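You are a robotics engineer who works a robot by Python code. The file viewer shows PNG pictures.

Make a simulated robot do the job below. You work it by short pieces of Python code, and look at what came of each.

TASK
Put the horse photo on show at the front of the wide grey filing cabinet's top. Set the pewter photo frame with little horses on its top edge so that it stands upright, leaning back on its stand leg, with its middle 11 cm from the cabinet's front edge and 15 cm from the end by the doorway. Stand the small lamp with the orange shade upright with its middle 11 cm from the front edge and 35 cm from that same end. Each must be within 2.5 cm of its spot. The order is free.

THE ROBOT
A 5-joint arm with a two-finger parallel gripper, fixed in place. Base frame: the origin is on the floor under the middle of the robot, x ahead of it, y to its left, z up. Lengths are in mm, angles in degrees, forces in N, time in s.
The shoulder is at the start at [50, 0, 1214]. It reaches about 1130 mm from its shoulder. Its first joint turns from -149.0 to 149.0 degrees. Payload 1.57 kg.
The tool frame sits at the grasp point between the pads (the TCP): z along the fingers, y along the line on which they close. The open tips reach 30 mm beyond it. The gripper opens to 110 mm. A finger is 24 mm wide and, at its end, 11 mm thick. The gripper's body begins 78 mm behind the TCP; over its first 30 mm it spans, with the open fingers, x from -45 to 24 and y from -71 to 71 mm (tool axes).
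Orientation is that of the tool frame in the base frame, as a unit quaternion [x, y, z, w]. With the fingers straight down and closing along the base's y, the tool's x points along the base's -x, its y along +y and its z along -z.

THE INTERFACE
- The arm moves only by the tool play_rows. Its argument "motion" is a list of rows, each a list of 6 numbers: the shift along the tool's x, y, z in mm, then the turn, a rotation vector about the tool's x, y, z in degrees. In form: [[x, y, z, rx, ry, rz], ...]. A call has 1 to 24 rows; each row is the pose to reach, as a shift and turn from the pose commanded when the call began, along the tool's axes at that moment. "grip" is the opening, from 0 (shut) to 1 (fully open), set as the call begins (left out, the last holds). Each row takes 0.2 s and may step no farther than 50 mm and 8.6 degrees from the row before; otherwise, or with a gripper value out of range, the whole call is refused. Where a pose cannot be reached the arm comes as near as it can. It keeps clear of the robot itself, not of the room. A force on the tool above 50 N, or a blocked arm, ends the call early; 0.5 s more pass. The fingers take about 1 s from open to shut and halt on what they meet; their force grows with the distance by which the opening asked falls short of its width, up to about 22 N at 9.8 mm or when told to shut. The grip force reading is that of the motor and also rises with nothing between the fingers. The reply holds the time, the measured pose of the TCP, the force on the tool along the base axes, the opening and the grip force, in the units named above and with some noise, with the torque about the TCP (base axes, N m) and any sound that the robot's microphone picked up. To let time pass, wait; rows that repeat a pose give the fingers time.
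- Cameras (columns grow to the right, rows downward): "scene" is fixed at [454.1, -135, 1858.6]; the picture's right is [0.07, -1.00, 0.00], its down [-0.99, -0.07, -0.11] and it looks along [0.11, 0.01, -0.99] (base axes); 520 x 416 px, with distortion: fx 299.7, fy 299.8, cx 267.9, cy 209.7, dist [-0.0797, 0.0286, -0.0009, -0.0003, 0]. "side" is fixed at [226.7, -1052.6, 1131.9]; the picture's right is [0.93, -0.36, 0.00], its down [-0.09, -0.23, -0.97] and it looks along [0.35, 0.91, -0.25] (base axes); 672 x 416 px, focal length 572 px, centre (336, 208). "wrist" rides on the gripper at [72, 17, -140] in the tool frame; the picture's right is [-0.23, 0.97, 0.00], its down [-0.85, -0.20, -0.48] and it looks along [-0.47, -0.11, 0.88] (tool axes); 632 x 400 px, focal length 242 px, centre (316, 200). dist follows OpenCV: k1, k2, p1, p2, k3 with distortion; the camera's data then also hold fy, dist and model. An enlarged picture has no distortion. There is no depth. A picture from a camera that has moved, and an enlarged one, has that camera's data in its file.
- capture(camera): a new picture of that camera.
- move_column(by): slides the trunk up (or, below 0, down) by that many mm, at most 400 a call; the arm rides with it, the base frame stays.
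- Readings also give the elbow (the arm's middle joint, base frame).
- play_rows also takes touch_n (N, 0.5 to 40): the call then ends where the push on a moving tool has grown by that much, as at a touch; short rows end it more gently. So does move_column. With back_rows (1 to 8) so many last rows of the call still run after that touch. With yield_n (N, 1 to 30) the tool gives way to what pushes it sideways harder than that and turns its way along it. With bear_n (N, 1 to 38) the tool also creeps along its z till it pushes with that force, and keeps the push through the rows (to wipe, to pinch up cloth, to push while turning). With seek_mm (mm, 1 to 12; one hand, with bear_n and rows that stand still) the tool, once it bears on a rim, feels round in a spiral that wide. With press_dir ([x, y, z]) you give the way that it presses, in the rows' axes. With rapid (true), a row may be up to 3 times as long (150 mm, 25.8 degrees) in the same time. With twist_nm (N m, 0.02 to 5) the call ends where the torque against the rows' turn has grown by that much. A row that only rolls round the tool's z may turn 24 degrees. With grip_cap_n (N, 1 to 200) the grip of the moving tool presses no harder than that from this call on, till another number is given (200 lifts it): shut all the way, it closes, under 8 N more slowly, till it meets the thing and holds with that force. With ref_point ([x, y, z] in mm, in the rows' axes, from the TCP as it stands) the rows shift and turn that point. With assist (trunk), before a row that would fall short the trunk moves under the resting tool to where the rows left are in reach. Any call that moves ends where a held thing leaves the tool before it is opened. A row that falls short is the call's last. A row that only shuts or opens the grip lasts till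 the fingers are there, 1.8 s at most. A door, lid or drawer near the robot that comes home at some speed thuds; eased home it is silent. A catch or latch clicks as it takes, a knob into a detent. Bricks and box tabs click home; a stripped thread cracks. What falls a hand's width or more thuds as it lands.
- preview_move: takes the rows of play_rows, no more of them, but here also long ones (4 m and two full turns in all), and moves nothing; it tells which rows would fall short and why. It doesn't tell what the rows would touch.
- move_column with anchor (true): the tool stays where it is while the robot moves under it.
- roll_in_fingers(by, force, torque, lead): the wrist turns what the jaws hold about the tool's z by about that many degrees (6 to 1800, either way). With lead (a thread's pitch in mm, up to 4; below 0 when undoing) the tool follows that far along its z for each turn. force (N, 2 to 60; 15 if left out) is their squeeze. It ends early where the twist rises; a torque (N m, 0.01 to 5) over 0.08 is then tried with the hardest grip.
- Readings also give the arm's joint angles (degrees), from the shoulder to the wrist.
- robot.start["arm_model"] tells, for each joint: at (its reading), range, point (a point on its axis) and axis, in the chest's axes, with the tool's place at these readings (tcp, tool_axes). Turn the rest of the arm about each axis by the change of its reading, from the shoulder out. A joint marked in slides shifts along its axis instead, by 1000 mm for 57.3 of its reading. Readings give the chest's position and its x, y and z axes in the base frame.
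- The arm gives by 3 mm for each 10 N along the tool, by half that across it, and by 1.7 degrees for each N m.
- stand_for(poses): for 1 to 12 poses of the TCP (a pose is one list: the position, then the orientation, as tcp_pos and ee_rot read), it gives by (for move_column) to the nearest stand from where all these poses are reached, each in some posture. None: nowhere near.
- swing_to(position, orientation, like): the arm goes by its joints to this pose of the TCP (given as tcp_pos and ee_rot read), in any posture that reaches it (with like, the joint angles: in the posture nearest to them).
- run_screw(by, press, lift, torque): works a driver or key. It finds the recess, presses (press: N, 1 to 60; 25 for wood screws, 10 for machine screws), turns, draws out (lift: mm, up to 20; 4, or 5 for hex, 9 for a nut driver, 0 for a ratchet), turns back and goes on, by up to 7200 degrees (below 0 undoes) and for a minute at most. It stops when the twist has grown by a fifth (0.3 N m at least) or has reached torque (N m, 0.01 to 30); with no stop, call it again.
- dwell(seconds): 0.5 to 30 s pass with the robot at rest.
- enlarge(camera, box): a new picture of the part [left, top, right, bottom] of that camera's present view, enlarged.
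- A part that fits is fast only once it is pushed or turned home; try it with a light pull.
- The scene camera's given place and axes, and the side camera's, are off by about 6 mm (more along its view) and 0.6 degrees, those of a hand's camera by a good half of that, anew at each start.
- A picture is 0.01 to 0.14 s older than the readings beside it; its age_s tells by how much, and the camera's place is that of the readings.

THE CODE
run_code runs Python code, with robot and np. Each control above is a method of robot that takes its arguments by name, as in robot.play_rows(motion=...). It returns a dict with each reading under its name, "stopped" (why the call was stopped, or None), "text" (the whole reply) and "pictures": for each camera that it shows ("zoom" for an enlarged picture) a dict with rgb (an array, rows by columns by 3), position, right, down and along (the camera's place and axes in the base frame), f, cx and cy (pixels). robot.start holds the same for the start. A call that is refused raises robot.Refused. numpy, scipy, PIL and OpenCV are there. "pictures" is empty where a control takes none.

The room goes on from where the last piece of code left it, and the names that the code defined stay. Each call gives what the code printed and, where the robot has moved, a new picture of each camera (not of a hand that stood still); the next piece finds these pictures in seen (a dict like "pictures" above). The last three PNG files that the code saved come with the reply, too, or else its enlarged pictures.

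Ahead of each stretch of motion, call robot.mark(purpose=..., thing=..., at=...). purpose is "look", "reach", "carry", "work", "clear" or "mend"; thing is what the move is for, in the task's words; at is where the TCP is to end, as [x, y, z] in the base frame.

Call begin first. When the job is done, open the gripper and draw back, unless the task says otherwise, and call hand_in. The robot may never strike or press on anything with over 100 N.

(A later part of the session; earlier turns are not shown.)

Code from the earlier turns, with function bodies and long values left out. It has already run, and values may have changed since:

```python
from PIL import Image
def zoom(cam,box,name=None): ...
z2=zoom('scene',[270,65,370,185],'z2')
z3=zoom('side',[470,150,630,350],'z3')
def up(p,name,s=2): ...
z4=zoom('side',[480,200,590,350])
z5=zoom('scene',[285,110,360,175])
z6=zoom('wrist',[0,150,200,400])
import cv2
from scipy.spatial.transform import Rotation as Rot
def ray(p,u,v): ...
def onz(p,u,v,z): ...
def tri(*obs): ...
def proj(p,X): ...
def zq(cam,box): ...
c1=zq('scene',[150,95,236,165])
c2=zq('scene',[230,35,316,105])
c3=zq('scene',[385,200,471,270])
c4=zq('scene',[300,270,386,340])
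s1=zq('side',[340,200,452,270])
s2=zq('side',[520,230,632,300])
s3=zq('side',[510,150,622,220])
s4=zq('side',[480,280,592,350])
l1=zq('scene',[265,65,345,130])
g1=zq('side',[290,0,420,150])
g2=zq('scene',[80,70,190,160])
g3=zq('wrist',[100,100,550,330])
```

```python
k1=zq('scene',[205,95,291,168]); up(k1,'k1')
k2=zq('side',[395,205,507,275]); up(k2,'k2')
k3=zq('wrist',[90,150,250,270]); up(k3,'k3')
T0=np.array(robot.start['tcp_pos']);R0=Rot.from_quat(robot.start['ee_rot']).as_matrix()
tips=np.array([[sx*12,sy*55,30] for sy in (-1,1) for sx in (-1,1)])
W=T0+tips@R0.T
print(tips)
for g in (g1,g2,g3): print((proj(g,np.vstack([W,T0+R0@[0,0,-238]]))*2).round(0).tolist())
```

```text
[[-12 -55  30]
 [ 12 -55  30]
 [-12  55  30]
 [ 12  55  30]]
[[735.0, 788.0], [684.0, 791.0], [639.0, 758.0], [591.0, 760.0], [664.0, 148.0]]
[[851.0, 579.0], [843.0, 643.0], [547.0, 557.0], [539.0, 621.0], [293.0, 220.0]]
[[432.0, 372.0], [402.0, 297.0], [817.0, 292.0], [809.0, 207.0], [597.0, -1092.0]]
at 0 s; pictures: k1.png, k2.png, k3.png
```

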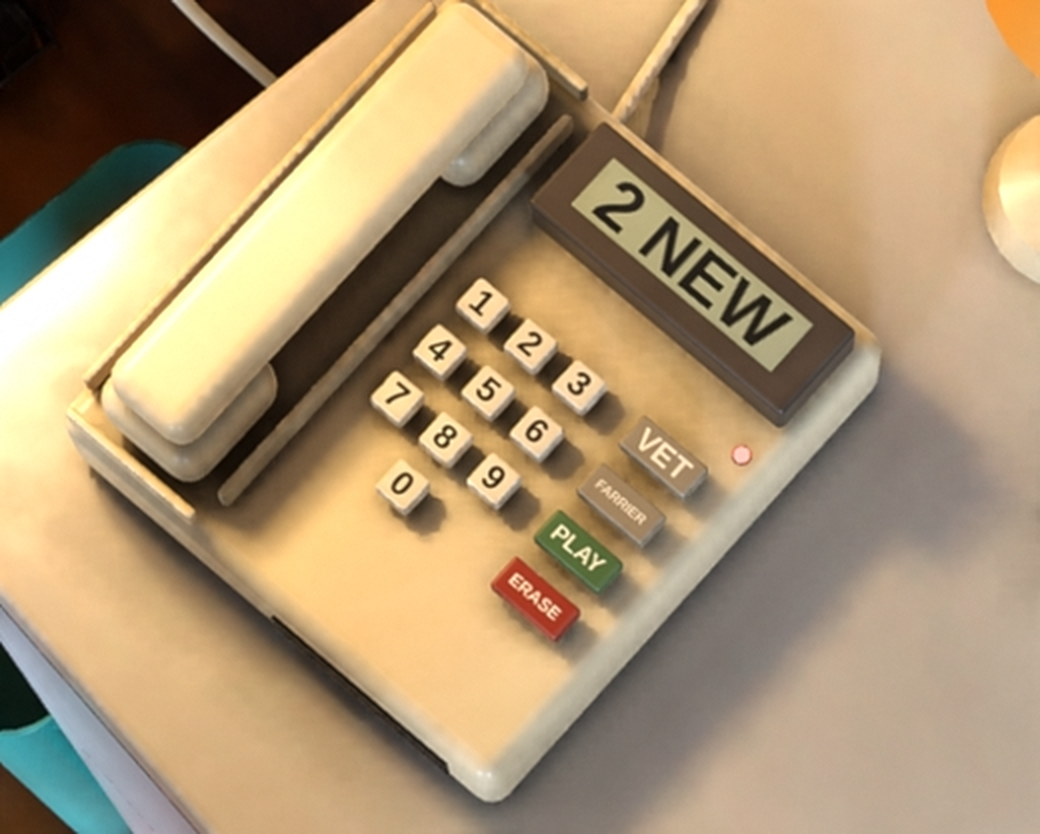

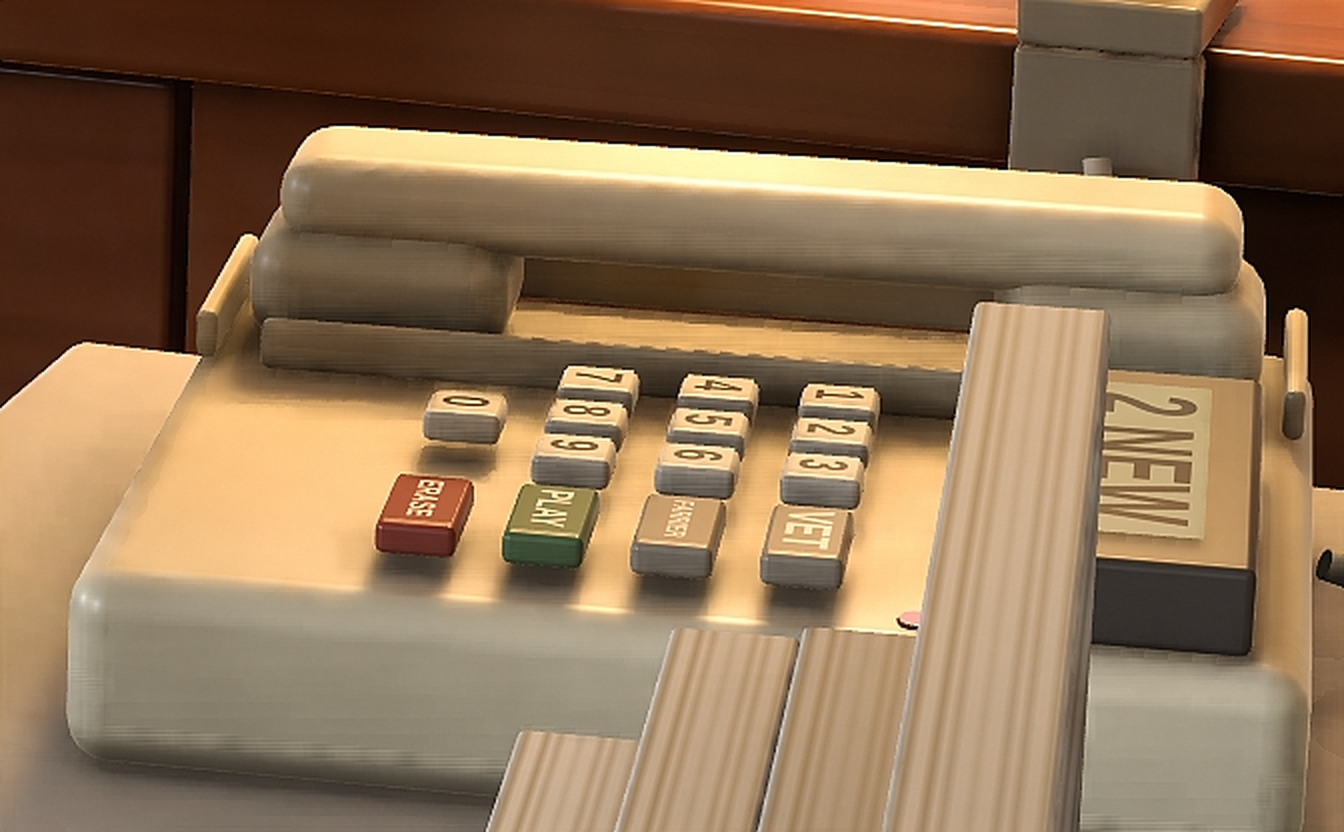

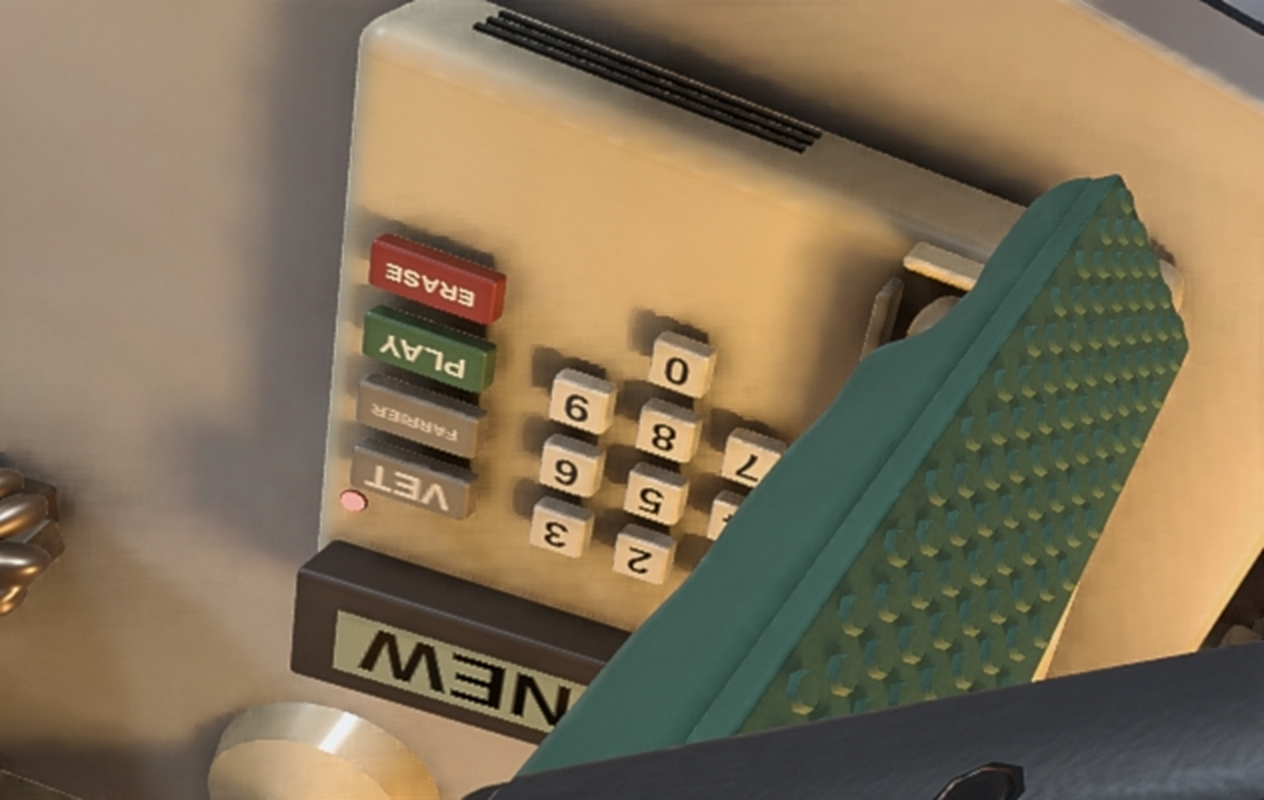

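```python
from scipy.optimize import least_squares
OBS={}  # name -> list of (cam,pic,u,v,sigma px)
def add(n,cam,p,u,v,s=2,sig=1.2): OBS.setdefault(n,[]).append((cam,p,u/s,v/s,sig))
add('A','scene',c1,242,224,1);add('A','side',k2,73,341);add('A','wrist',g3,551,312)
add('B','scene',c2,252,186,1);add('B','side',s2,1087-672,154,1)
add('C','scene',c3,242,200,1);add('D','scene',c4,267,236,1)
add('ltop','scene',l1,517,216);add('ltop','side',s3,345,92,1);add('ltop','wrist',z6,37,765,sig=2)
add('fbr','scene',z5,886,553);add('fbr','side',z4,728,320)
add('pTL','scene',z5,336,240);add('pTL','side',z4,605,198,sig=2.5);add('pTL','wrist',z6,34,397)
add('pBL','scene',z5,261,390);add('pBL','side',z4,531,440,sig=2.5);add('pBL','wrist',z6,189,266)
add('pBR','scene',z5,657,694);add('pBR','side',z4,554,635,sig=2.5)
add('pTR','scene',z5,760,572);add('pTR','side',z4,645,345,sig=6)
add('k0','scene',k1,402,484);add('k0','side',k2,466,402);add('k0','wrist',k3,677,371)
add('k3','scene',k1,579,384);add('k3','side',k2,824,465);add('k3','wrist',k3,557,534)
add('k9','scene',k1,493,479);add('k9','side',k2,574,447);add('k9','wrist',k3,577,408)
add('er','scene',k1,535,596);add('er','side',k2,426,499);add('er','wrist',k3,430,284)
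add('lcd','scene',k1,813,324);add('lcd','side',k2,1203,539);add('lcd','wrist',k3,333,667)
add('drw','scene',g2,735,354);add('drw','side',k2,184,82,sig=3);add('drw','wrist',g3,766,346,sig=3)
add('drw2','scene',g2,788,421);add('drw2','wrist',g3,786,390)
KNOWN=[]
def known(X,cam,p,u,v,s=2,sig=2): KNOWN.append((np.array(X,float),cam,p,u/s,v/s,sig))
known(T0+R0@[0,55,30],'side',g1,623,770)
known(T0+R0@[0,-66,30],'side',g1,728,802)
known(T0+R0@[12,-60,30],'scene',g2,822,651,sig=4)
known(W[0],'wrist',g3,431,364);known(W[1],'wrist',g3,402,290);known(W[2],'wrist',g3,819,282);known(W[3],'wrist',g3,813,200)
CI={'scene':0,'side':1,'wrist':2}
def corr(p,cam,x=None):
    x=CAL if x is None else x
    d=x[6*CI[cam]:6*CI[cam]+6]
    M=np.stack([p['right'],p['down'],p['along']],1)
    M2=M@Rot.from_rotvec(np.radians(d[3:])).as_matrix()
    q=dict(p);q['position']=p['position']+M@d[:3];q['right'],q['down'],q['along']=M2.T
    return q
PTS={}
def BA(verbose=True):
    global CAL
    names=list(OBS)
    X0=[]
    for n in names:
        o=OBS[n]
        X0.append(tri(*[(a[1],a[2],a[3]) for a in o])[0] if len(o)>1 else onz(o[0][1],o[0][2],o[0][3],715))
    def res(x):
        r=list(x[:18]/np.array([4,4,7,.4,.4,.4]*2+[2.3,2.3,4,.25,.25,.25]))
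        P={n:x[18+3*i:21+3*i] for i,n in enumerate(names)}
        for n in names:
            for cam,p,u,v,s in OBS[n]: r+=list((proj(corr(p,cam,x),P[n])[0]-[u,v])/s)
        for X,cam,p,u,v,s in KNOWN: r+=list((proj(corr(p,cam,x),X)[0]-[u,v])/s)
        for n in 'BCD': r.append((P[n][2]-P['A'][2])/0.5)
        r+=list((P['A']+P['C']-P['B']-P['D'])[:2]/1.0)
        r.append((P['B']-P['A'])@(P['D']-P['A'])/900/1.0)
        r.append((P['pTL'][2]-P['pTR'][2]));r.append((P['pBL'][2]-P['pBR'][2]))
        return np.array(r)
    s=least_squares(res,np.r_[np.zeros(18),np.ravel(X0)],loss='soft_l1',f_scale=2)
    CAL=s.x[:18];C=np.linalg.inv(s.jac.T@s.jac);sd=np.sqrt(np.diag(C))
    print('cal',CAL.round(2).reshape(3,6),'cost',s.cost)
    for i,n in enumerate(names):
        PTS[n]=s.x[18+3*i:21+3*i]
        if verbose: print(n,PTS[n].round(1),sd[18+3*i:21+3*i].round(1),[ (proj(corr(p,cam),PTS[n])[0]-[u,v]).round(1).tolist() for cam,p,u,v,_ in OBS[n]])
    if verbose: print([(proj(corr(p,cam),X)[0]-[u,v]).round(1).tolist() for X,cam,p,u,v,_ in KNOWN])
BA()
print([np.linalg.norm(PTS[a]-PTS[b]).round(1) for a,b in ('AB','BC','CD','DA')])
```

```text
cal [[ 2.01 -2.78 -6.24 -0.13  0.67  0.22]
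 [-1.59  1.86  6.32  0.29 -0.1   0.2 ]
 [ 0.61  1.38  0.87 -0.16 -0.25 -0.29]] cost 73.79988804236808
A [876.  195.9 713.8] [1.4 1.3 1.8] [[-0.7, -0.1], [1.0, 0.1], [-0.3, -1.0]]
B [1187.5 -114.4  713.8] [2.5 2.2 1.9] [[-0.1, 1.2], [0.0, -0.3]]
C [ 534.9 -767.8  713.7] [3.2 4.9 1.9] [[0.4, -0.8]]
D [ 224.2 -457.8  713.8] [3.4 3.7 1.9] [[-0.3, 0.7]]
ltop [ 991.7 -231.5  949.4] [2.  2.3 1.4] [[-1.1, -0.2], [0.3, 0.5], [-4.5, -0.1]]
fbr [ 790.4 -418.9  856.8] [1.9 3.  1.8] [[0.4, -0.5], [-0.5, 0.2]]
pTL [ 876.2 -264.5  837.9] [1.8 2.4 1.8] [[0.0, -0.0], [0.1, -0.8], [-0.0, -0.1]]
pBL [ 861.4 -254.6  753.6] [1.8 2.4 2. ] [[-0.1, 0.0], [-1.3, 1.2], [-0.1, 0.9]]
pBR [ 775.2 -379.7  753.7] [1.9 2.9 2. ] [[-0.1, 0.1], [0.6, 0.0]]
pTR [ 788.3 -388.7  838.1] [1.9 2.9 2. ] [[0.0, -0.1], [-3.3, 4.0]]
k0 [852.2  -4.5 760.2] [1.2 1.5 1.5] [[0.4, -0.0], [-0.1, -0.1], [0.2, 0.0]]
k3 [891.8 -61.7 760.3] [1.4 1.7 1.6] [[0.2, 0.1], [-0.1, 0.0], [0.1, 0.2]]
k9 [856.5 -35.3 760.1] [1.3 1.6 1.6] [[0.6, -0.2], [-0.1, -0.2], [0.3, -0.4]]
er [816.1 -52.6 760.2] [1.2 1.6 1.6] [[0.3, 0.5], [-0.2, -0.0], [0.2, 0.6]]
lcd [ 915.2 -139.9  767.7] [1.6 2.  1.6] [[0.1, 1.1], [0.4, -0.4], [0.4, -0.0]]
drw [969.7 330.7 729.4] [2.2 2.2 2.6] [[1.1, -0.7], [-7.4, 1.2], [6.1, 28.4]]
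drw2 [1000.5  359.6  590. ] [ 9.1  7.7 21.1] [[-0.7, -1.8], [-2.7, -25.1]]
[[-0.1, -0.2], [0.1, -0.0], [-0.9, 0.0], [0.7, 0.1], [0.1, -0.7], [0.1, 1.7], [-0.6, -0.3]]
[np.float64(439.7), np.float64(923.5), np.float64(438.8), np.float64(923.2)]
at 0 s; pictures: none, as the robot has not moved
```

```python
del OBS['drw'],OBS['drw2']
add('drw2','scene',g2,788,421);add('drw2','wrist',g3,766,346)
BA()
def cabframe():
    global D,e1,e2,ZT
    D=PTS['D'].copy();ZT=np.mean([PTS[n][2] for n in 'ABCD'])
    e1=PTS['A']-D;e1[2]=0;e1/=np.linalg.norm(e1);e2=np.array([e1[1],-e1[0],0])
cabframe()
def cab(X): X=np.array(X)-D; return np.round([X@e1,X@e2,X[2]],1)
def w(a,b,h=0): return D+a*e1+b*e2+[0,0,h]
print(e1,e2,w(150,110),w(350,110))
o1=zq('scene',[310,160,410,250]); up(o1,'o1')
o2=zq('side',[400,215,510,416]); up(o2,'o2')
o3=zq('scene',[0,0,520,416]); up(o3,'o3')
```

```text
cal [[ 1.2  -3.47 -6.31 -0.16  0.72  0.14]
 [-1.68  1.83  6.31  0.28 -0.09  0.2 ]
 [ 0.26  1.13  0.47 -0.26 -0.15 -0.22]] cost 11.188248348755497
A [876.1 195.9 713.5] [1.4 1.3 1.8] [[-0.7, -0.7], [0.6, 0.3], [-0.6, -1.4]]
B [1188.  -114.1  713.5] [2.5 2.2 1.9] [[0.2, 0.8], [-0.2, -0.2]]
C [ 535.8 -768.7  713.5] [3.1 4.9 1.9] [[0.3, -0.7]]
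D [ 224.6 -458.9  713.5] [3.3 3.7 1.9] [[-0.2, 0.6]]
ltop [ 992.2 -231.1  949.2] [1.9 2.3 1.4] [[-0.9, -0.3], [0.2, 0.4], [-3.3, 0.0]]
fbr [ 790.9 -418.8  856.7] [1.8 3.  1.8] [[0.1, -0.2], [-0.2, 0.1]]
pTL [ 876.5 -264.3  837.8] [1.7 2.4 1.8] [[0.1, 0.2], [0.1, -0.8], [0.1, 0.2]]
pBL [ 861.8 -254.5  753.4] [1.8 2.4 2. ] [[-0.1, 0.1], [-1.2, 1.3], [-0.2, 1.0]]
pBR [ 775.7 -379.8  753.5] [1.9 2.9 2. ] [[-0.2, 0.2], [1.1, 0.1]]
pTR [ 788.9 -388.7  837.9] [1.9 2.9 2. ] [[0.0, -0.1], [-2.6, 4.0]]
k0 [852.5  -4.4 760. ] [1.2 1.4 1.5] [[0.4, -0.4], [-0.2, -0.1], [0.1, -0.2]]
k3 [892.  -61.6 760.1] [1.4 1.7 1.6] [[0.3, -0.2], [-0.2, 0.0], [0.1, 0.1]]
k9 [856.7 -35.3 759.9] [1.3 1.6 1.6] [[0.6, -0.5], [-0.1, -0.2], [0.2, -0.5]]
er [816.3 -52.4 759.9] [1.2 1.6 1.5] [[0.2, 0.2], [-0.3, 0.1], [0.1, 0.6]]
lcd [ 915.4 -139.8  767.5] [1.6 1.9 1.6] [[0.2, 1.0], [0.3, -0.4], [0.4, -0.0]]
drw2 [978.5 340.7 635.8] [4.8 3.2 9.7] [[-0.1, -0.1], [-0.1, -0.2]]
[[-0.3, -0.4], [-0.1, -0.2], [-0.8, -0.4], [0.9, 0.1], [0.2, -0.6], [-0.2, 1.6], [-0.9, -0.3]]
[0.70528215 0.70892671 0.        ] [ 0.70892671 -0.70528215  0.        ] [ 408.38153846 -430.13758109  713.51253759] [ 549.43796904 -288.35223844  713.51253759]
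at 0 s; pictures: o1.png, o2.png, o3.png
```

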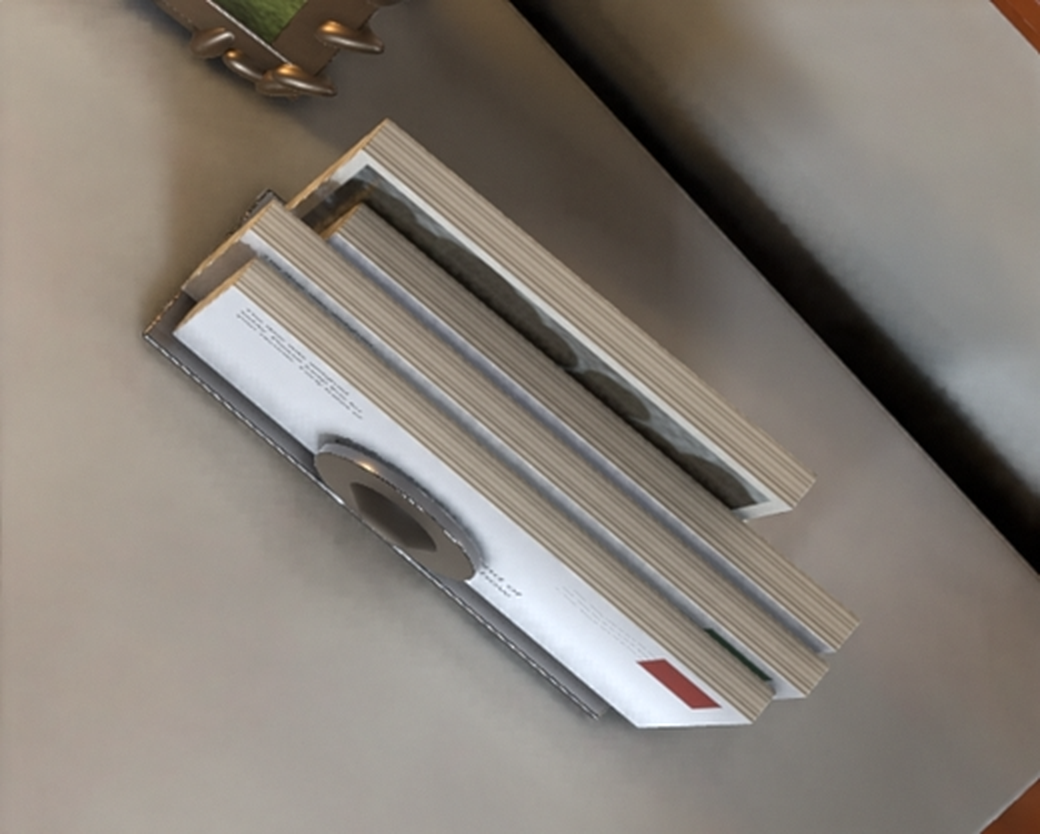

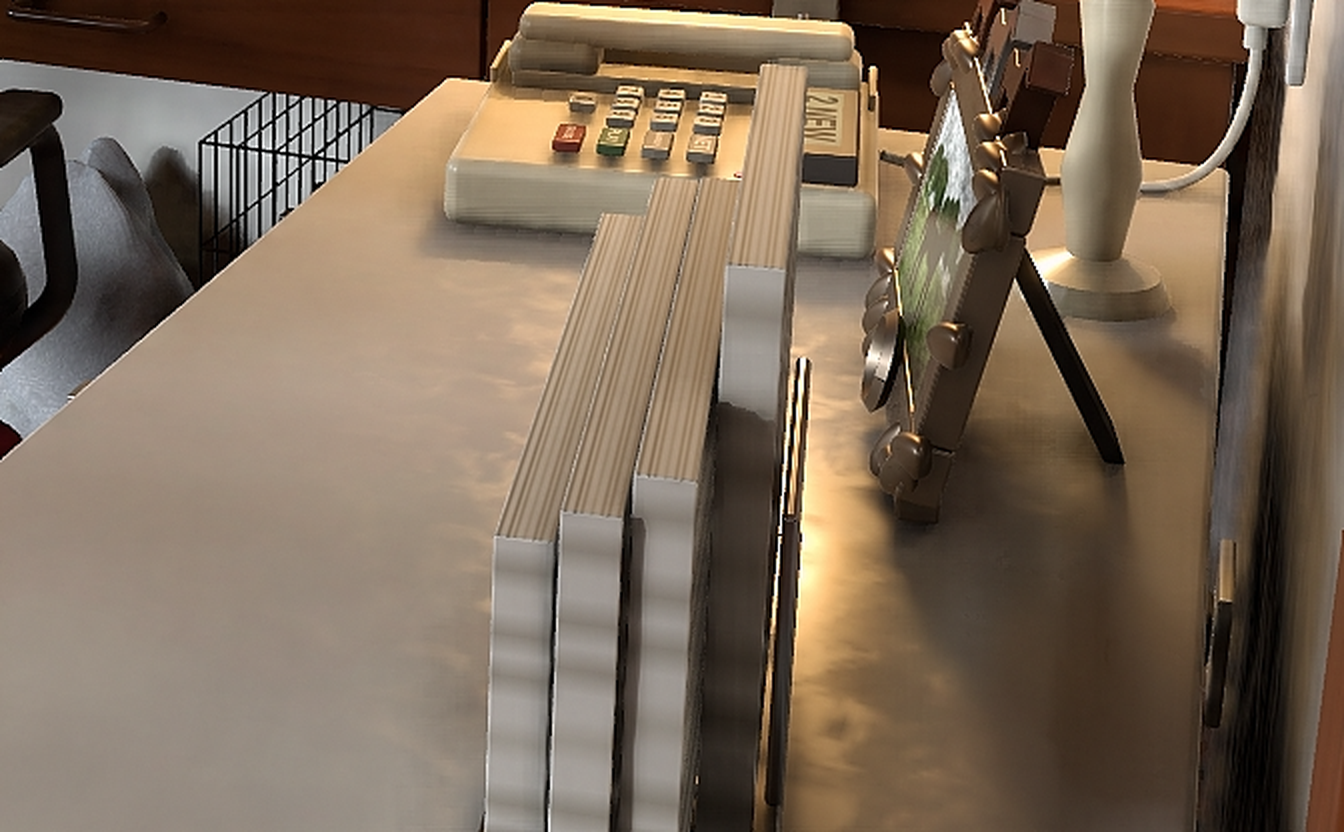

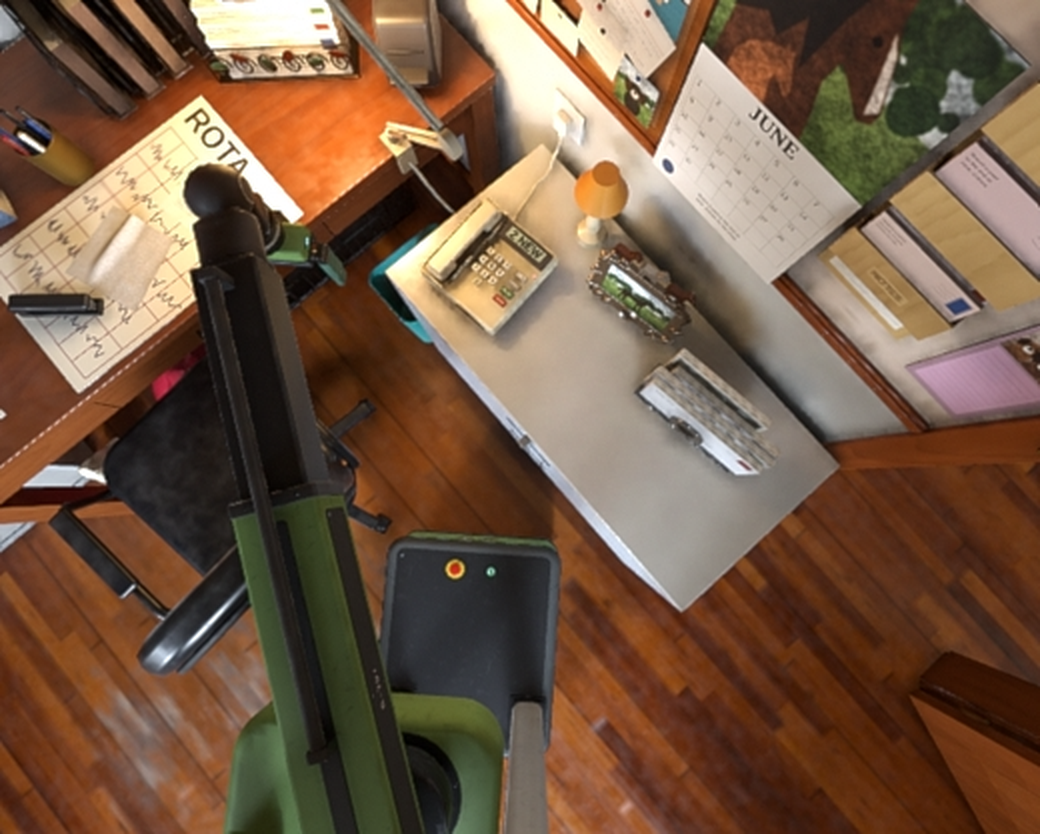

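```python
sc=lambda p:corr(p,'scene'); sd_=lambda p:corr(p,'side'); wr=lambda p:corr(p,'wrist')
def t2(n,pa,ua,va,pb,ub,vb,sa=2,sb=2):
    X,e=tri((sc(pa),ua/sa,va/sa),(sd_(pb),ub/sb,vb/sb));print(n,X,cab(X),e);return X
t2('rack tall far',o1,388,119,o2,807,66);t2('rack tall near',o1,816,481,o2,784,268)
t2('rack front far',o1,234,284,o2,600,214);t2('rack front near',o1,752,724,o2,495,537)
for uv in ((143,335),(598,718),(269,188)): print('rack base',cab(onz(sc(o1),uv[0]/2,uv[1]/2,ZT+4)))
t2('mid horse head back',z5,709,291,z4,742,90);t2('mid horse head front',z5,682,324,z4,697,84)
t2('r horse head back',z5,887,431,z4,766,146);t2('r horse head front',z5,860,463,z4,716,140)
t2('l horse head back',z5,529,155,z4,720,40);t2('l horse head front',z5,502,184,z4,677,35)
t2('frame top front right',z5,862,583,z4,682,312)
print('frame top left back',onz(sc(z5),321/2,113/2,856.7),'front',onz(sc(z5),292/2,148/2,860))
for n,uv in (('leg tip',(822,705)),('bottom back right',(584,783)),('bottom front right',(528,778))):
    X=onz(sd_(z4),uv[0]/2,uv[1]/2,ZT);print(n,X.round(1),cab(X))
t2('calendar corner far',z2,290,40,z3,537,100,1,1)
t2('calendar corner near',z2,503,259,s3,597,673-416,1,1)
t2('chair back top',o3,160,655,robot.start['pictures']['side'],85,165,2,1)
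u=PTS['pTL']+PTS['pTR']-PTS['pBL']-PTS['pBR'];u/=np.linalg.norm(u)
a=PTS['pTL']+PTS['pBL']-PTS['pTR']-PTS['pBR'];a/=np.linalg.norm(a)
print('up',u,np.degrees(np.arccos(u[2])),'along',a,np.degrees(np.arctan2(a[1],a[0])))
# lamp profile on its axis
L=PTS['ltop']
def onaxis(p,u1,u2,v):
    P=[]
    for uu in (u1,u2):
        o,d=ray(sd_(p),uu,v);n=L-o;n[2]=0;P.append(o+d*((L-o)@n)/(d@n))
    return ((P[0]+P[1])/2).round(1),round(np.linalg.norm(P[0]-P[1]),1)
for n,a_ in dict(top=(s3,261,429,92),shade=(s3,160,505,722-416),ubulge=(z4,776/2,875/2,92/2),waist=(z4,781/2,848/2,200/2),lbulge=(z4,750/2,859/2,312/2),foot=(z4,758/2,833/2,422/2),base=(z4,690/2,895/2,484/2)).items(): print(n,onaxis(*a_))
print(cab(L))
o4=zq('side',[520,0,672,300]); up(o4,'o4')
```

```text
rack tall far [ 708.5 -391.5  898.7] [389.1 295.5 185.2] [0.4, 0.4]
rack tall near [ 588.  -550.6  898.8] [191.3 322.3 185.3] [0.1, 0.1]
rack front far [ 654.7 -350.8  838.4] [380.  228.7 124.9] [1.3, 1.3]
rack front near [ 501.9 -554.3  838.5] [127.9 263.9 125. ] [0.5, 0.5]
rack base [388.1 220.1   4. ]
rack base [141.5 255.5   4. ]
rack base [399.8 303.9   4. ]
mid horse head back [ 844.8 -356.6  898.6] [509.9 367.5 185.1] [0.4, 0.4]
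mid horse head front [ 834.8 -349.7  899.6] [507.8 355.6 186.1] [0.3, 0.3]
r horse head back [ 810.1 -405.8  898.7] [450.6 377.6 185.2] [0.1, 0.1]
r horse head front [ 800.2 -398.6  899.6] [448.7 365.5 186.1] [0.4, 0.4]
l horse head back [ 879.1 -306.9  898.5] [569.4 356.8 185. ] [0.2, 0.2]
l horse head front [ 869.7 -299.7  899.4] [567.8 345.  185.9] [0.6, 0.6]
frame top front right [ 781.4 -412.1  858. ] [425.9 361.7 144.5] [0.1, 0.1]
frame top left back [ 905.30055074 -255.72058072  856.7       ] front [ 893.08546162 -247.84374605  860.        ]
leg tip [ 875.7 -377.   713.5] [517.2 403.8   0. ]
bottom back right [ 779.1 -391.9  713.5] [438.5 345.8   0. ]
bottom front right [ 766.4 -383.8  713.5] [435.4 331.1   0. ]
calendar corner far [1031.  -308.9  907.8] [675.1 465.9 194.3] [14.2, 14.2]
calendar corner near [ 806.2 -509.8  971.1] [374.1 448.2 257.6] [2.5, 2.5]
chair back top [141.8 440.4 900.2] [ 579.1 -693.   186.7] [5.5, 5.5]
up [ 0.16221633 -0.10871044  0.98074864] 11.26075479473888 along [ 0.57097375  0.82096784 -0.00087784] 55.18182806435153
top (array([ 991.9, -230.9,  949.3]), np.float64(48.0))
shade (array([ 993.1, -232. ,  881.7]), np.float64(100.2))
ubulge (array([ 992. , -231. ,  852.5]), np.float64(31.1))
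waist (array([ 991.9, -230.9,  814.4]), np.float64(21.3))
lbulge (array([ 992. , -231. ,  774.3]), np.float64(34.9))
foot (array([ 992.4, -231.4,  734.2]), np.float64(24.3))
base (array([ 992.8, -231.8,  711.3]), np.float64(66.8))
[702.8 383.5 235.7]
at 0 s; pictures: o4.png
```

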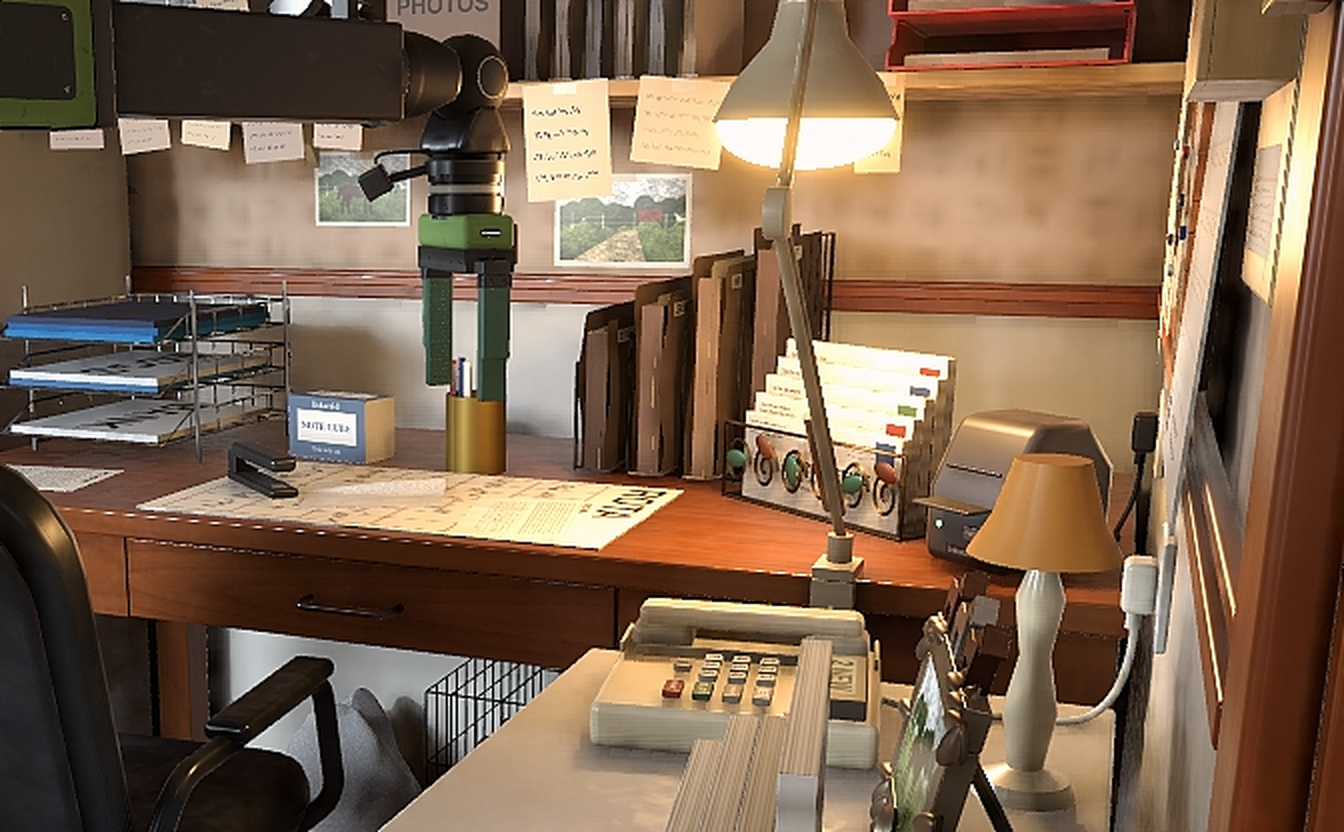

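```python
LW=238.0
state=dict(robot.start)
def upd(r):
    global state
    state=r
    print({k:r.get(k) for k in ('stopped','time','tcp_pos','ee_rot','force','ft_torque','grip_width','finger_force','joint angles','chest position')})
    return r
def cur(): return np.array(state['tcp_pos'],float),Rot.from_quat(state['ee_rot']).as_matrix()
def rows_for(poses,base=None):
    T,R=cur() if base is None else base
    return [list(map(float,np.r_[R.T@(P-T),np.degrees(Rot.from_matrix(R.T@Q).as_rotvec())])) for P,Q in poses]
def steps(poses,base=None):
    T,R=cur() if base is None else base
    ps=[(T,R)]+poses
    return (max(np.linalg.norm(b[0]-a[0]) for a,b in zip(ps,ps[1:])),max(np.degrees(Rot.from_matrix(a[1].T@b[1]).magnitude()) for a,b in zip(ps,ps[1:])))
def ease(n): 
    t=np.arange(1,n+1)/n; return t*t*(3-2*t)
def bez(C,t):
    C=[np.array(c,float) for c in C]
    while len(C)>1: C=[a*(1-t)+b*t for a,b in zip(C,C[1:])]
    return C[0]
def arcl(C,ss):
    tt=np.linspace(0,1,400);P=np.array([bez(C,t) for t in tt]);l=np.r_[0,np.cumsum(np.linalg.norm(np.diff(P,axis=0),axis=1))]
    return [bez(C,np.interp(s*l[-1],l,tt)) for s in ss]
def slerp(A,B,s): return A@Rot.from_rotvec(Rot.from_matrix(A.T@B).as_rotvec()*s).as_matrix()
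def Rframe(az,tilt):
    a=np.array([np.cos(np.radians(az)),np.sin(np.radians(az)),0]);nb=np.array([a[1],-a[0],0])
    z=-(np.array([0,0,1])*np.cos(np.radians(tilt))+nb*np.sin(np.radians(tilt)));x=-a
    return np.stack([x,np.cross(z,x),z],1)
RG=Rframe(55.1,9.3)
G=np.array([843.7,-334.2,867.])
T,R=cur();W0=T-LW*R[:,2];W1=G-LW*RG[:,2];W1[2]=W0[2]
print('wrist',W1,cab(W1),np.hypot(W1[0]-50,W1[1]))
ss=ease(22)
Ws=arcl([W0,[790,-180,W0[2]],W1],ss)
poses=[]
for s,Wp in zip(ss,Ws):
    Q=slerp(R,RG,s);poses.append((Wp+LW*Q[:,2],Q))
print(steps(poses),poses[-1][0],'min dist to lamp',min(np.linalg.norm((P-L)[:2]) for P,_ in poses))
rows=rows_for(poses)
print(robot.preview_move(motion=rows)['text'])
# gripper body half width from the wrist picture (rail's lower front edge at x=24)
for uv in ((35,682),(1196,520),(1070,380),(135,550)):
    o,d=ray(wr(g3),uv[0]/2,uv[1]/2);o=R0.T@(o-T0);d=R0.T@d;print((o+d*(24-o[0])/d[0]).round(1))
```

```text
wrist [ 875.24444313 -356.20570833 1214.399524  ] [531.7 388.8 500.9] 898.8386382264781
(np.float64(40.9145926828385), np.float64(3.795967096377618)) [ 843.7       -334.2        979.5278635] min dist to lamp 174.38372470973363
would fall short: row 16, 17, 22 (row 16: the arm can't take that pose from this posture; short by 24.0 mm and 2.0 degrees; no clear posture reaches the last pose from here; with assist the robot looks for a place from which the rows are in reach)
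[ 24.  -52.1 -97.5]
[  24.    51.9 -100. ]
[ 24.   54.2 -79.6]
[ 24.  -53.6 -79.5]
at 0 s; pictures: scene, wrist, side
```

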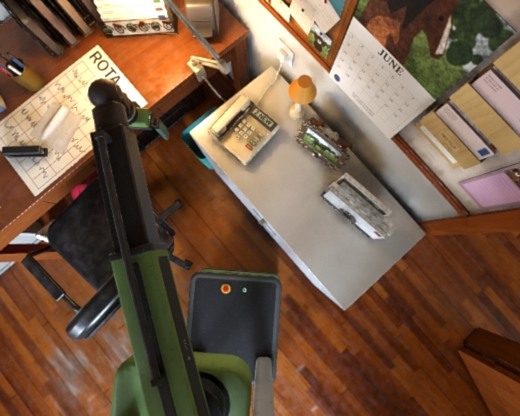

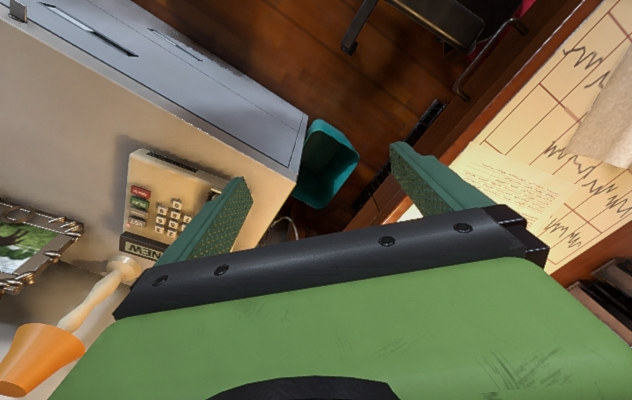

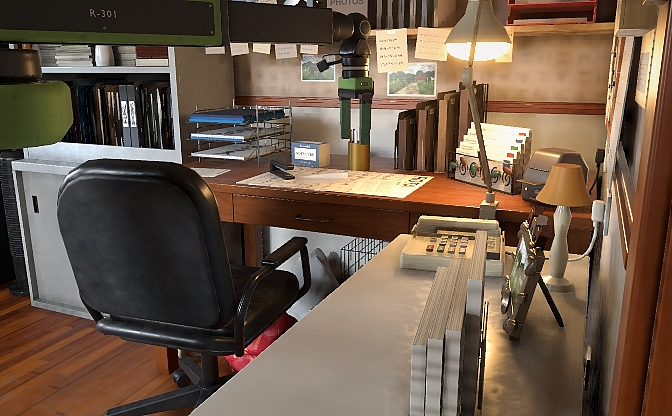

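```python
def ik(P,Q):
    Wp=P-LW*Q[:,2];az=np.arctan2(Wp[1],Wp[0]-50.5);r=np.hypot(Wp[0]-50.5,Wp[1])
    Ra=Rot.from_euler('z',az).as_matrix();q=Ra.T@Q;z=q[:,2]
    j5=np.arctan2(z[1],-z[2]);j6=-np.arccos(z[0])
    Rb=Rot.from_euler('x',j5).as_matrix()@Rot.from_euler('y',-(j6+np.pi/2)).as_matrix()@np.diag([-1,1,-1.])
    m=Rb.T@q
    return np.round([-np.degrees(az),r,np.degrees(j5),np.degrees(j6),np.degrees(np.arctan2(m[1,0],m[0,0])),Wp[2]],1)
print(ik(*cur()))
for i in range(12,22):
    print(i+1,ik(*poses[i]),robot.preview_move(motion=[rows[i]])['text'][:200])
print(robot.stand_for(poses=[list(G)+list(Rot.from_matrix(RG).as_quat())]))
```

```text
[ -19.7  768.    -0.   -89.9   19.7 1214.4]
13 [  10.2  772.8    3.5  -94.9  -45.  1214.4] every row is in reach
14 [  13.   788.4    3.4  -95.7  -51.3 1214.4] every row is in reach
15 [  15.4  805.7    3.2  -96.4  -57.1 1214.4] every row is in reach
16 [  17.6  824.     3.   -97.1  -62.4 1214.4] every row is in reach
17 [  19.4  842.4    2.7  -97.7  -67.  1214.4] every row is in reach
18 [  20.8  859.9    2.4  -98.2  -70.9 1214.4] every row is in reach
19 [  21.9  875.3    2.2  -98.6  -74.1 1214.4] every row is in reach
20 [  22.7  887.5    2.   -98.9  -76.4 1214.4] every row is in reach
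21 [  23.2  895.5    1.9  -99.   -77.8 1214.4] every row is in reach
22 [  23.4  898.4    1.9  -99.1  -78.3 1214.4] every row is in reach
{'stopped': None, 'text': 'by: None', 'by': None, 'pictures': {}}
at 0 s; pictures: scene, wrist, side
```

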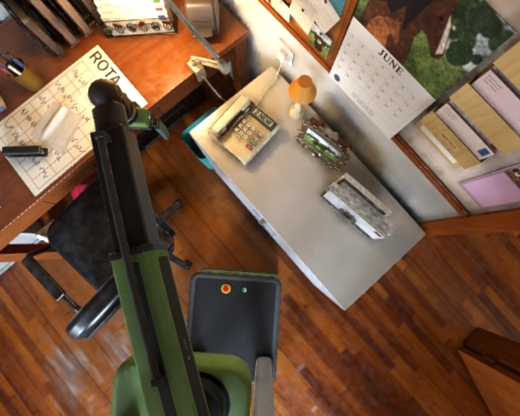

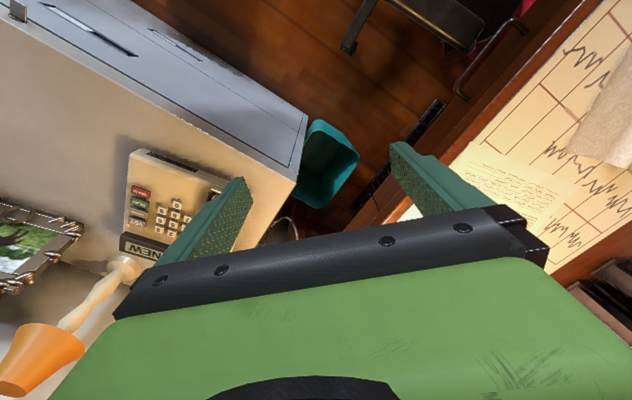

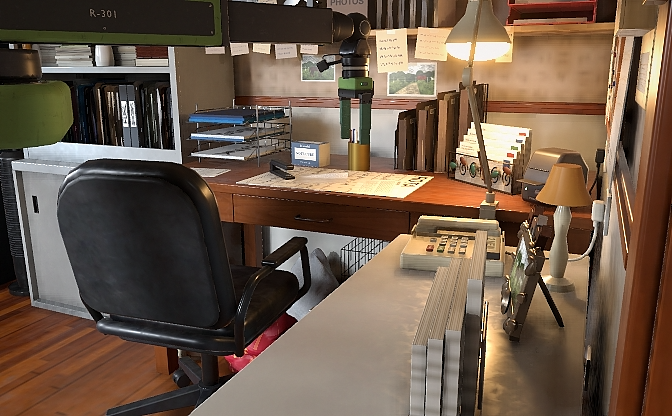

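```python
def wpath(C,Q1,n,base=None,lin=0.0):
    T,R=cur() if base is None else base
    W0=T-LW*R[:,2]
    C=[W0]+[np.array([c[0],c[1],W0[2]]) for c in C]
    ss=(1-lin)*ease(n)+lin*np.arange(1,n+1)/n
    out=[]
    for s,Wp in zip(ss,arcl(C,ss)):
        Q=slerp(R,Q1,s);out.append((Wp+LW*Q[:,2],Q))
    return out
for mid in ([790,-180],[800,-120],[820,-50]):
    for n in (19,21,24):
        ps=wpath([mid,W1],RG,n)
        print(mid,n,np.round(steps(ps),1),round(min(np.linalg.norm((P-L)[:2]) for P,_ in ps)),robot.preview_move(motion=rows_for(ps))['text'][:150])
```

```text
[790, -180] 19 [47.4  4.4] 175 would fall short: row 16, 19 (row 16: the arm is stretched; short by 10.0 mm and 1.0 degrees; no clear posture reaches the last pose from here; with a
[790, -180] 21 [42.9  4. ] 174 would fall short: row 16, 21 (row 16: the arm can't take that pose from this posture; short by 23.0 mm and 2.0 degrees; no clear posture reaches the l
[790, -180] 24 [37.5  3.5] 175 would fall short: row 16, 17, 24 (row 16: the arm can't take that pose from this posture; short by 24.0 mm and 2.0 degrees; no clear posture reaches t
[800, -120] 19 [47.2  4.4] 168 would fall short: row 16, 19 (row 16: the arm is stretched; short by 10.0 mm and 1.0 degrees; no clear posture reaches the last pose from here; with a
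[800, -120] 21 [42.7  4. ] 168 would fall short: row 16, 21 (row 16: the arm can't take that pose from this posture; short by 23.0 mm and 2.0 degrees; no clear posture reaches the l
[800, -120] 24 [37.3  3.5] 168 would fall short: row 16, 24 (row 16: the arm can't take that pose from this posture; short by 24.0 mm and 2.0 degrees; no clear posture reaches the l
[820, -50] 19 [47.   4.4] 160 would fall short: row 16, 19 (row 16: the arm is stretched; short by 10.0 mm and 1.0 degrees; no clear posture reaches the last pose from here; with a
[820, -50] 21 [42.6  4. ] 159 would fall short: row 16, 21 (row 16: the arm can't take that pose from this posture; short by 23.0 mm and 2.0 degrees; no clear posture reaches the l
[820, -50] 24 [37.3  3.5] 160 would fall short: row 16, 24 (row 16: the arm can't take that pose from this posture; short by 24.0 mm and 2.0 degrees; no clear posture reaches the l
at 0 s; pictures: scene, wrist, side
```

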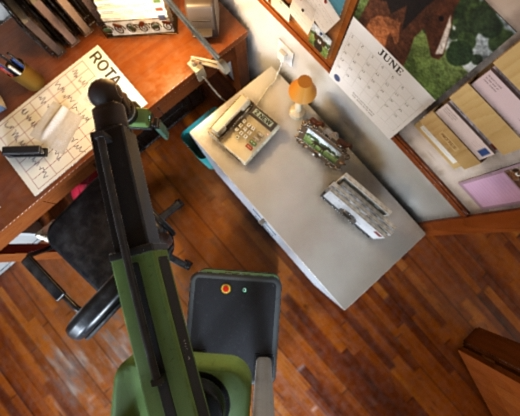

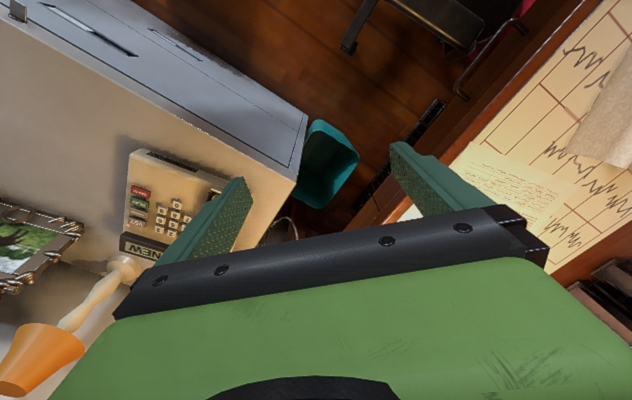

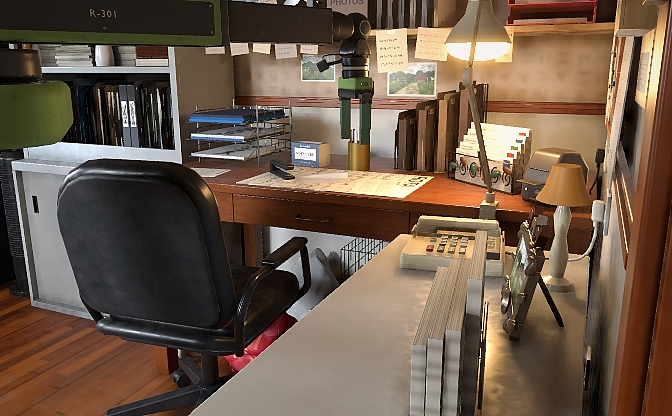

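```python
ps=wpath([[790,-180],W1],RG,22);rw=rows_for(ps)
for k in (8,12,15,16,17,20): print(k,robot.preview_move(motion=rw[:k])['text'][:170])
print('every 2nd',robot.preview_move(motion=rw[1::2])['text'][:170])
print('pad',robot.preview_move(motion=rw+[rw[-1]]*2)['text'][:170])
for n in (12,16):
    print(n,robot.preview_move(motion=rows_for(wpath([[790,-180],W1],RG,n)))['text'][:170])
print('near',robot.preview_move(motion=rows_for(wpath([[790,-180],W1-30*e2],RG,22)))['text'][:170])
```

```text
8 every row is in reach
12 every row is in reach
15 every row is in reach
16 would fall short: row 16 (row 16: the arm can't take that pose from this posture; short by 24.0 mm and 2.0 degrees; another posture of the arm reaches the last pose; with
17 would fall short: row 16, 17 (row 16: the arm can't take that pose from this posture; short by 24.0 mm and 2.0 degrees; another posture of the arm reaches the last pose; 
20 would fall short: row 16, 17 (row 16: the arm can't take that pose from this posture; short by 24.0 mm and 2.0 degrees; another posture of the arm reaches the last pose; 
every 2nd would fall short: row 9, 11 (row 9: the arm can't take that pose from this posture; short by 10.0 mm and 1.0 degrees; no clear posture reaches the last pose from here; wi
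pad would fall short: row 16, 17, 22, 23, 24 (row 16: the arm can't take that pose from this posture; short by 24.0 mm and 2.0 degrees; no clear posture reaches the last pose
12 would fall short: row 10, 11, 12 (row 10: the arm can't take that pose from this posture; short by 26.0 mm and 2.0 degrees; no clear posture reaches the last pose from he
16 would fall short: row 16 (row 16: joint 2 at its end (1 is at the shoulder); short by 4.0 mm and 0.0 degrees; no clear posture reaches the last pose from here; with assis
near would fall short: row 16 (row 16: the arm can't take that pose from this posture; short by 23.0 mm and 2.0 degrees; another posture of the arm reaches the last pose; with
at 0 s; pictures: scene, wrist, side
```

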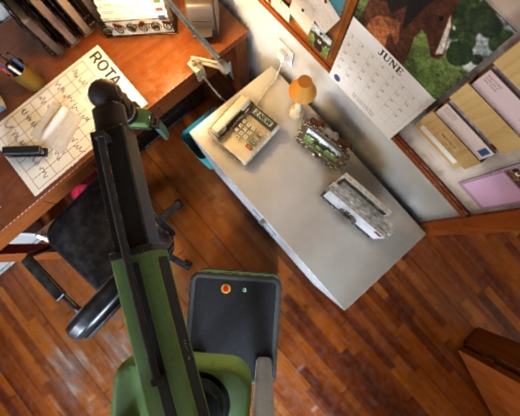

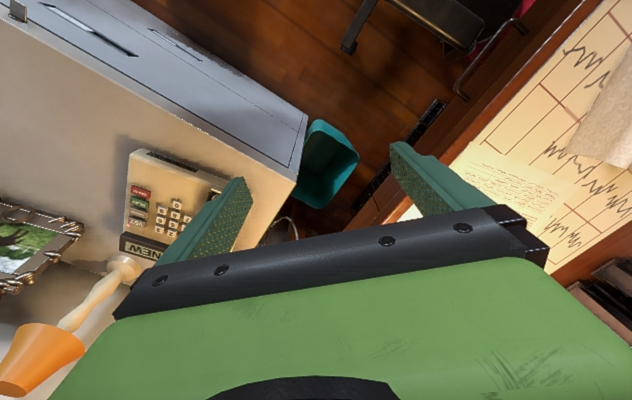

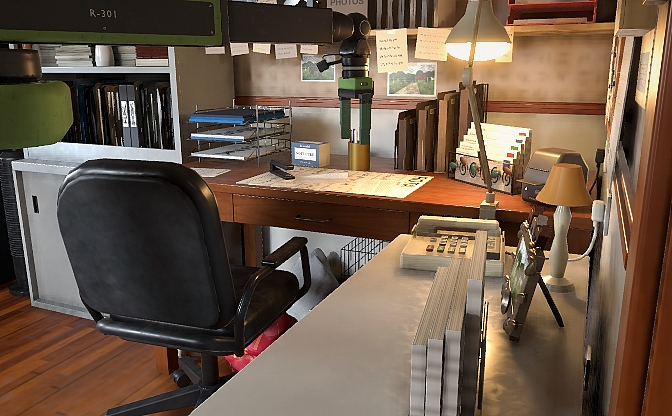

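```python
T,R=cur();rad=np.array([.9418,.3361,0])
for st,n in ((5,24),(10,13),(20,6),(30,4),(40,3)):
    ps=[(T+rad*st*(i+1),R) for i in range(n)]
    print(st,robot.preview_move(motion=rows_for(ps))['text'][:170])
for d in (110,120,124,128,130,132,134,136,140):
    ps=[(T+rad*d*s,R) for s in ease(12)]+[(T+rad*d,R)]*3
    print(768+d,robot.preview_move(motion=rows_for(ps))['text'][:140])
print('direct',robot.preview_move(motion=[rw[-1]]*3)['text'][:170])
```

```text
5 every row is in reach
10 every row is in reach
20 every row is in reach
30 every row is in reach
40 every row is in reach
878 every row is in reach
888 every row is in reach
892 every row is in reach
896 every row is in reach
898 every row is in reach
900 would fall short: row 12, 13 (row 12: joint 2 at its end (1 is at the shoulder); short by 4.0 mm and 0.0 degrees; no clear posture reaches t
902 would fall short: row 11, 12, 13, 14, 15 (row 11: joint 2 at its end (1 is at the shoulder); short by 4.0 mm and 0.0 degrees; no clear postu
904 would fall short: row 11, 12, 13, 14, 15 (row 11: joint 2 at its end (1 is at the shoulder); short by 6.0 mm and 0.0 degrees; no clear postu
908 would fall short: row 11, 12, 13, 14, 15 (row 11: joint 2 at its end (1 is at the shoulder); short by 10.0 mm and 0.0 degrees; no clear post
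direct every row is in reach
at 0 s; pictures: scene, wrist, side
```

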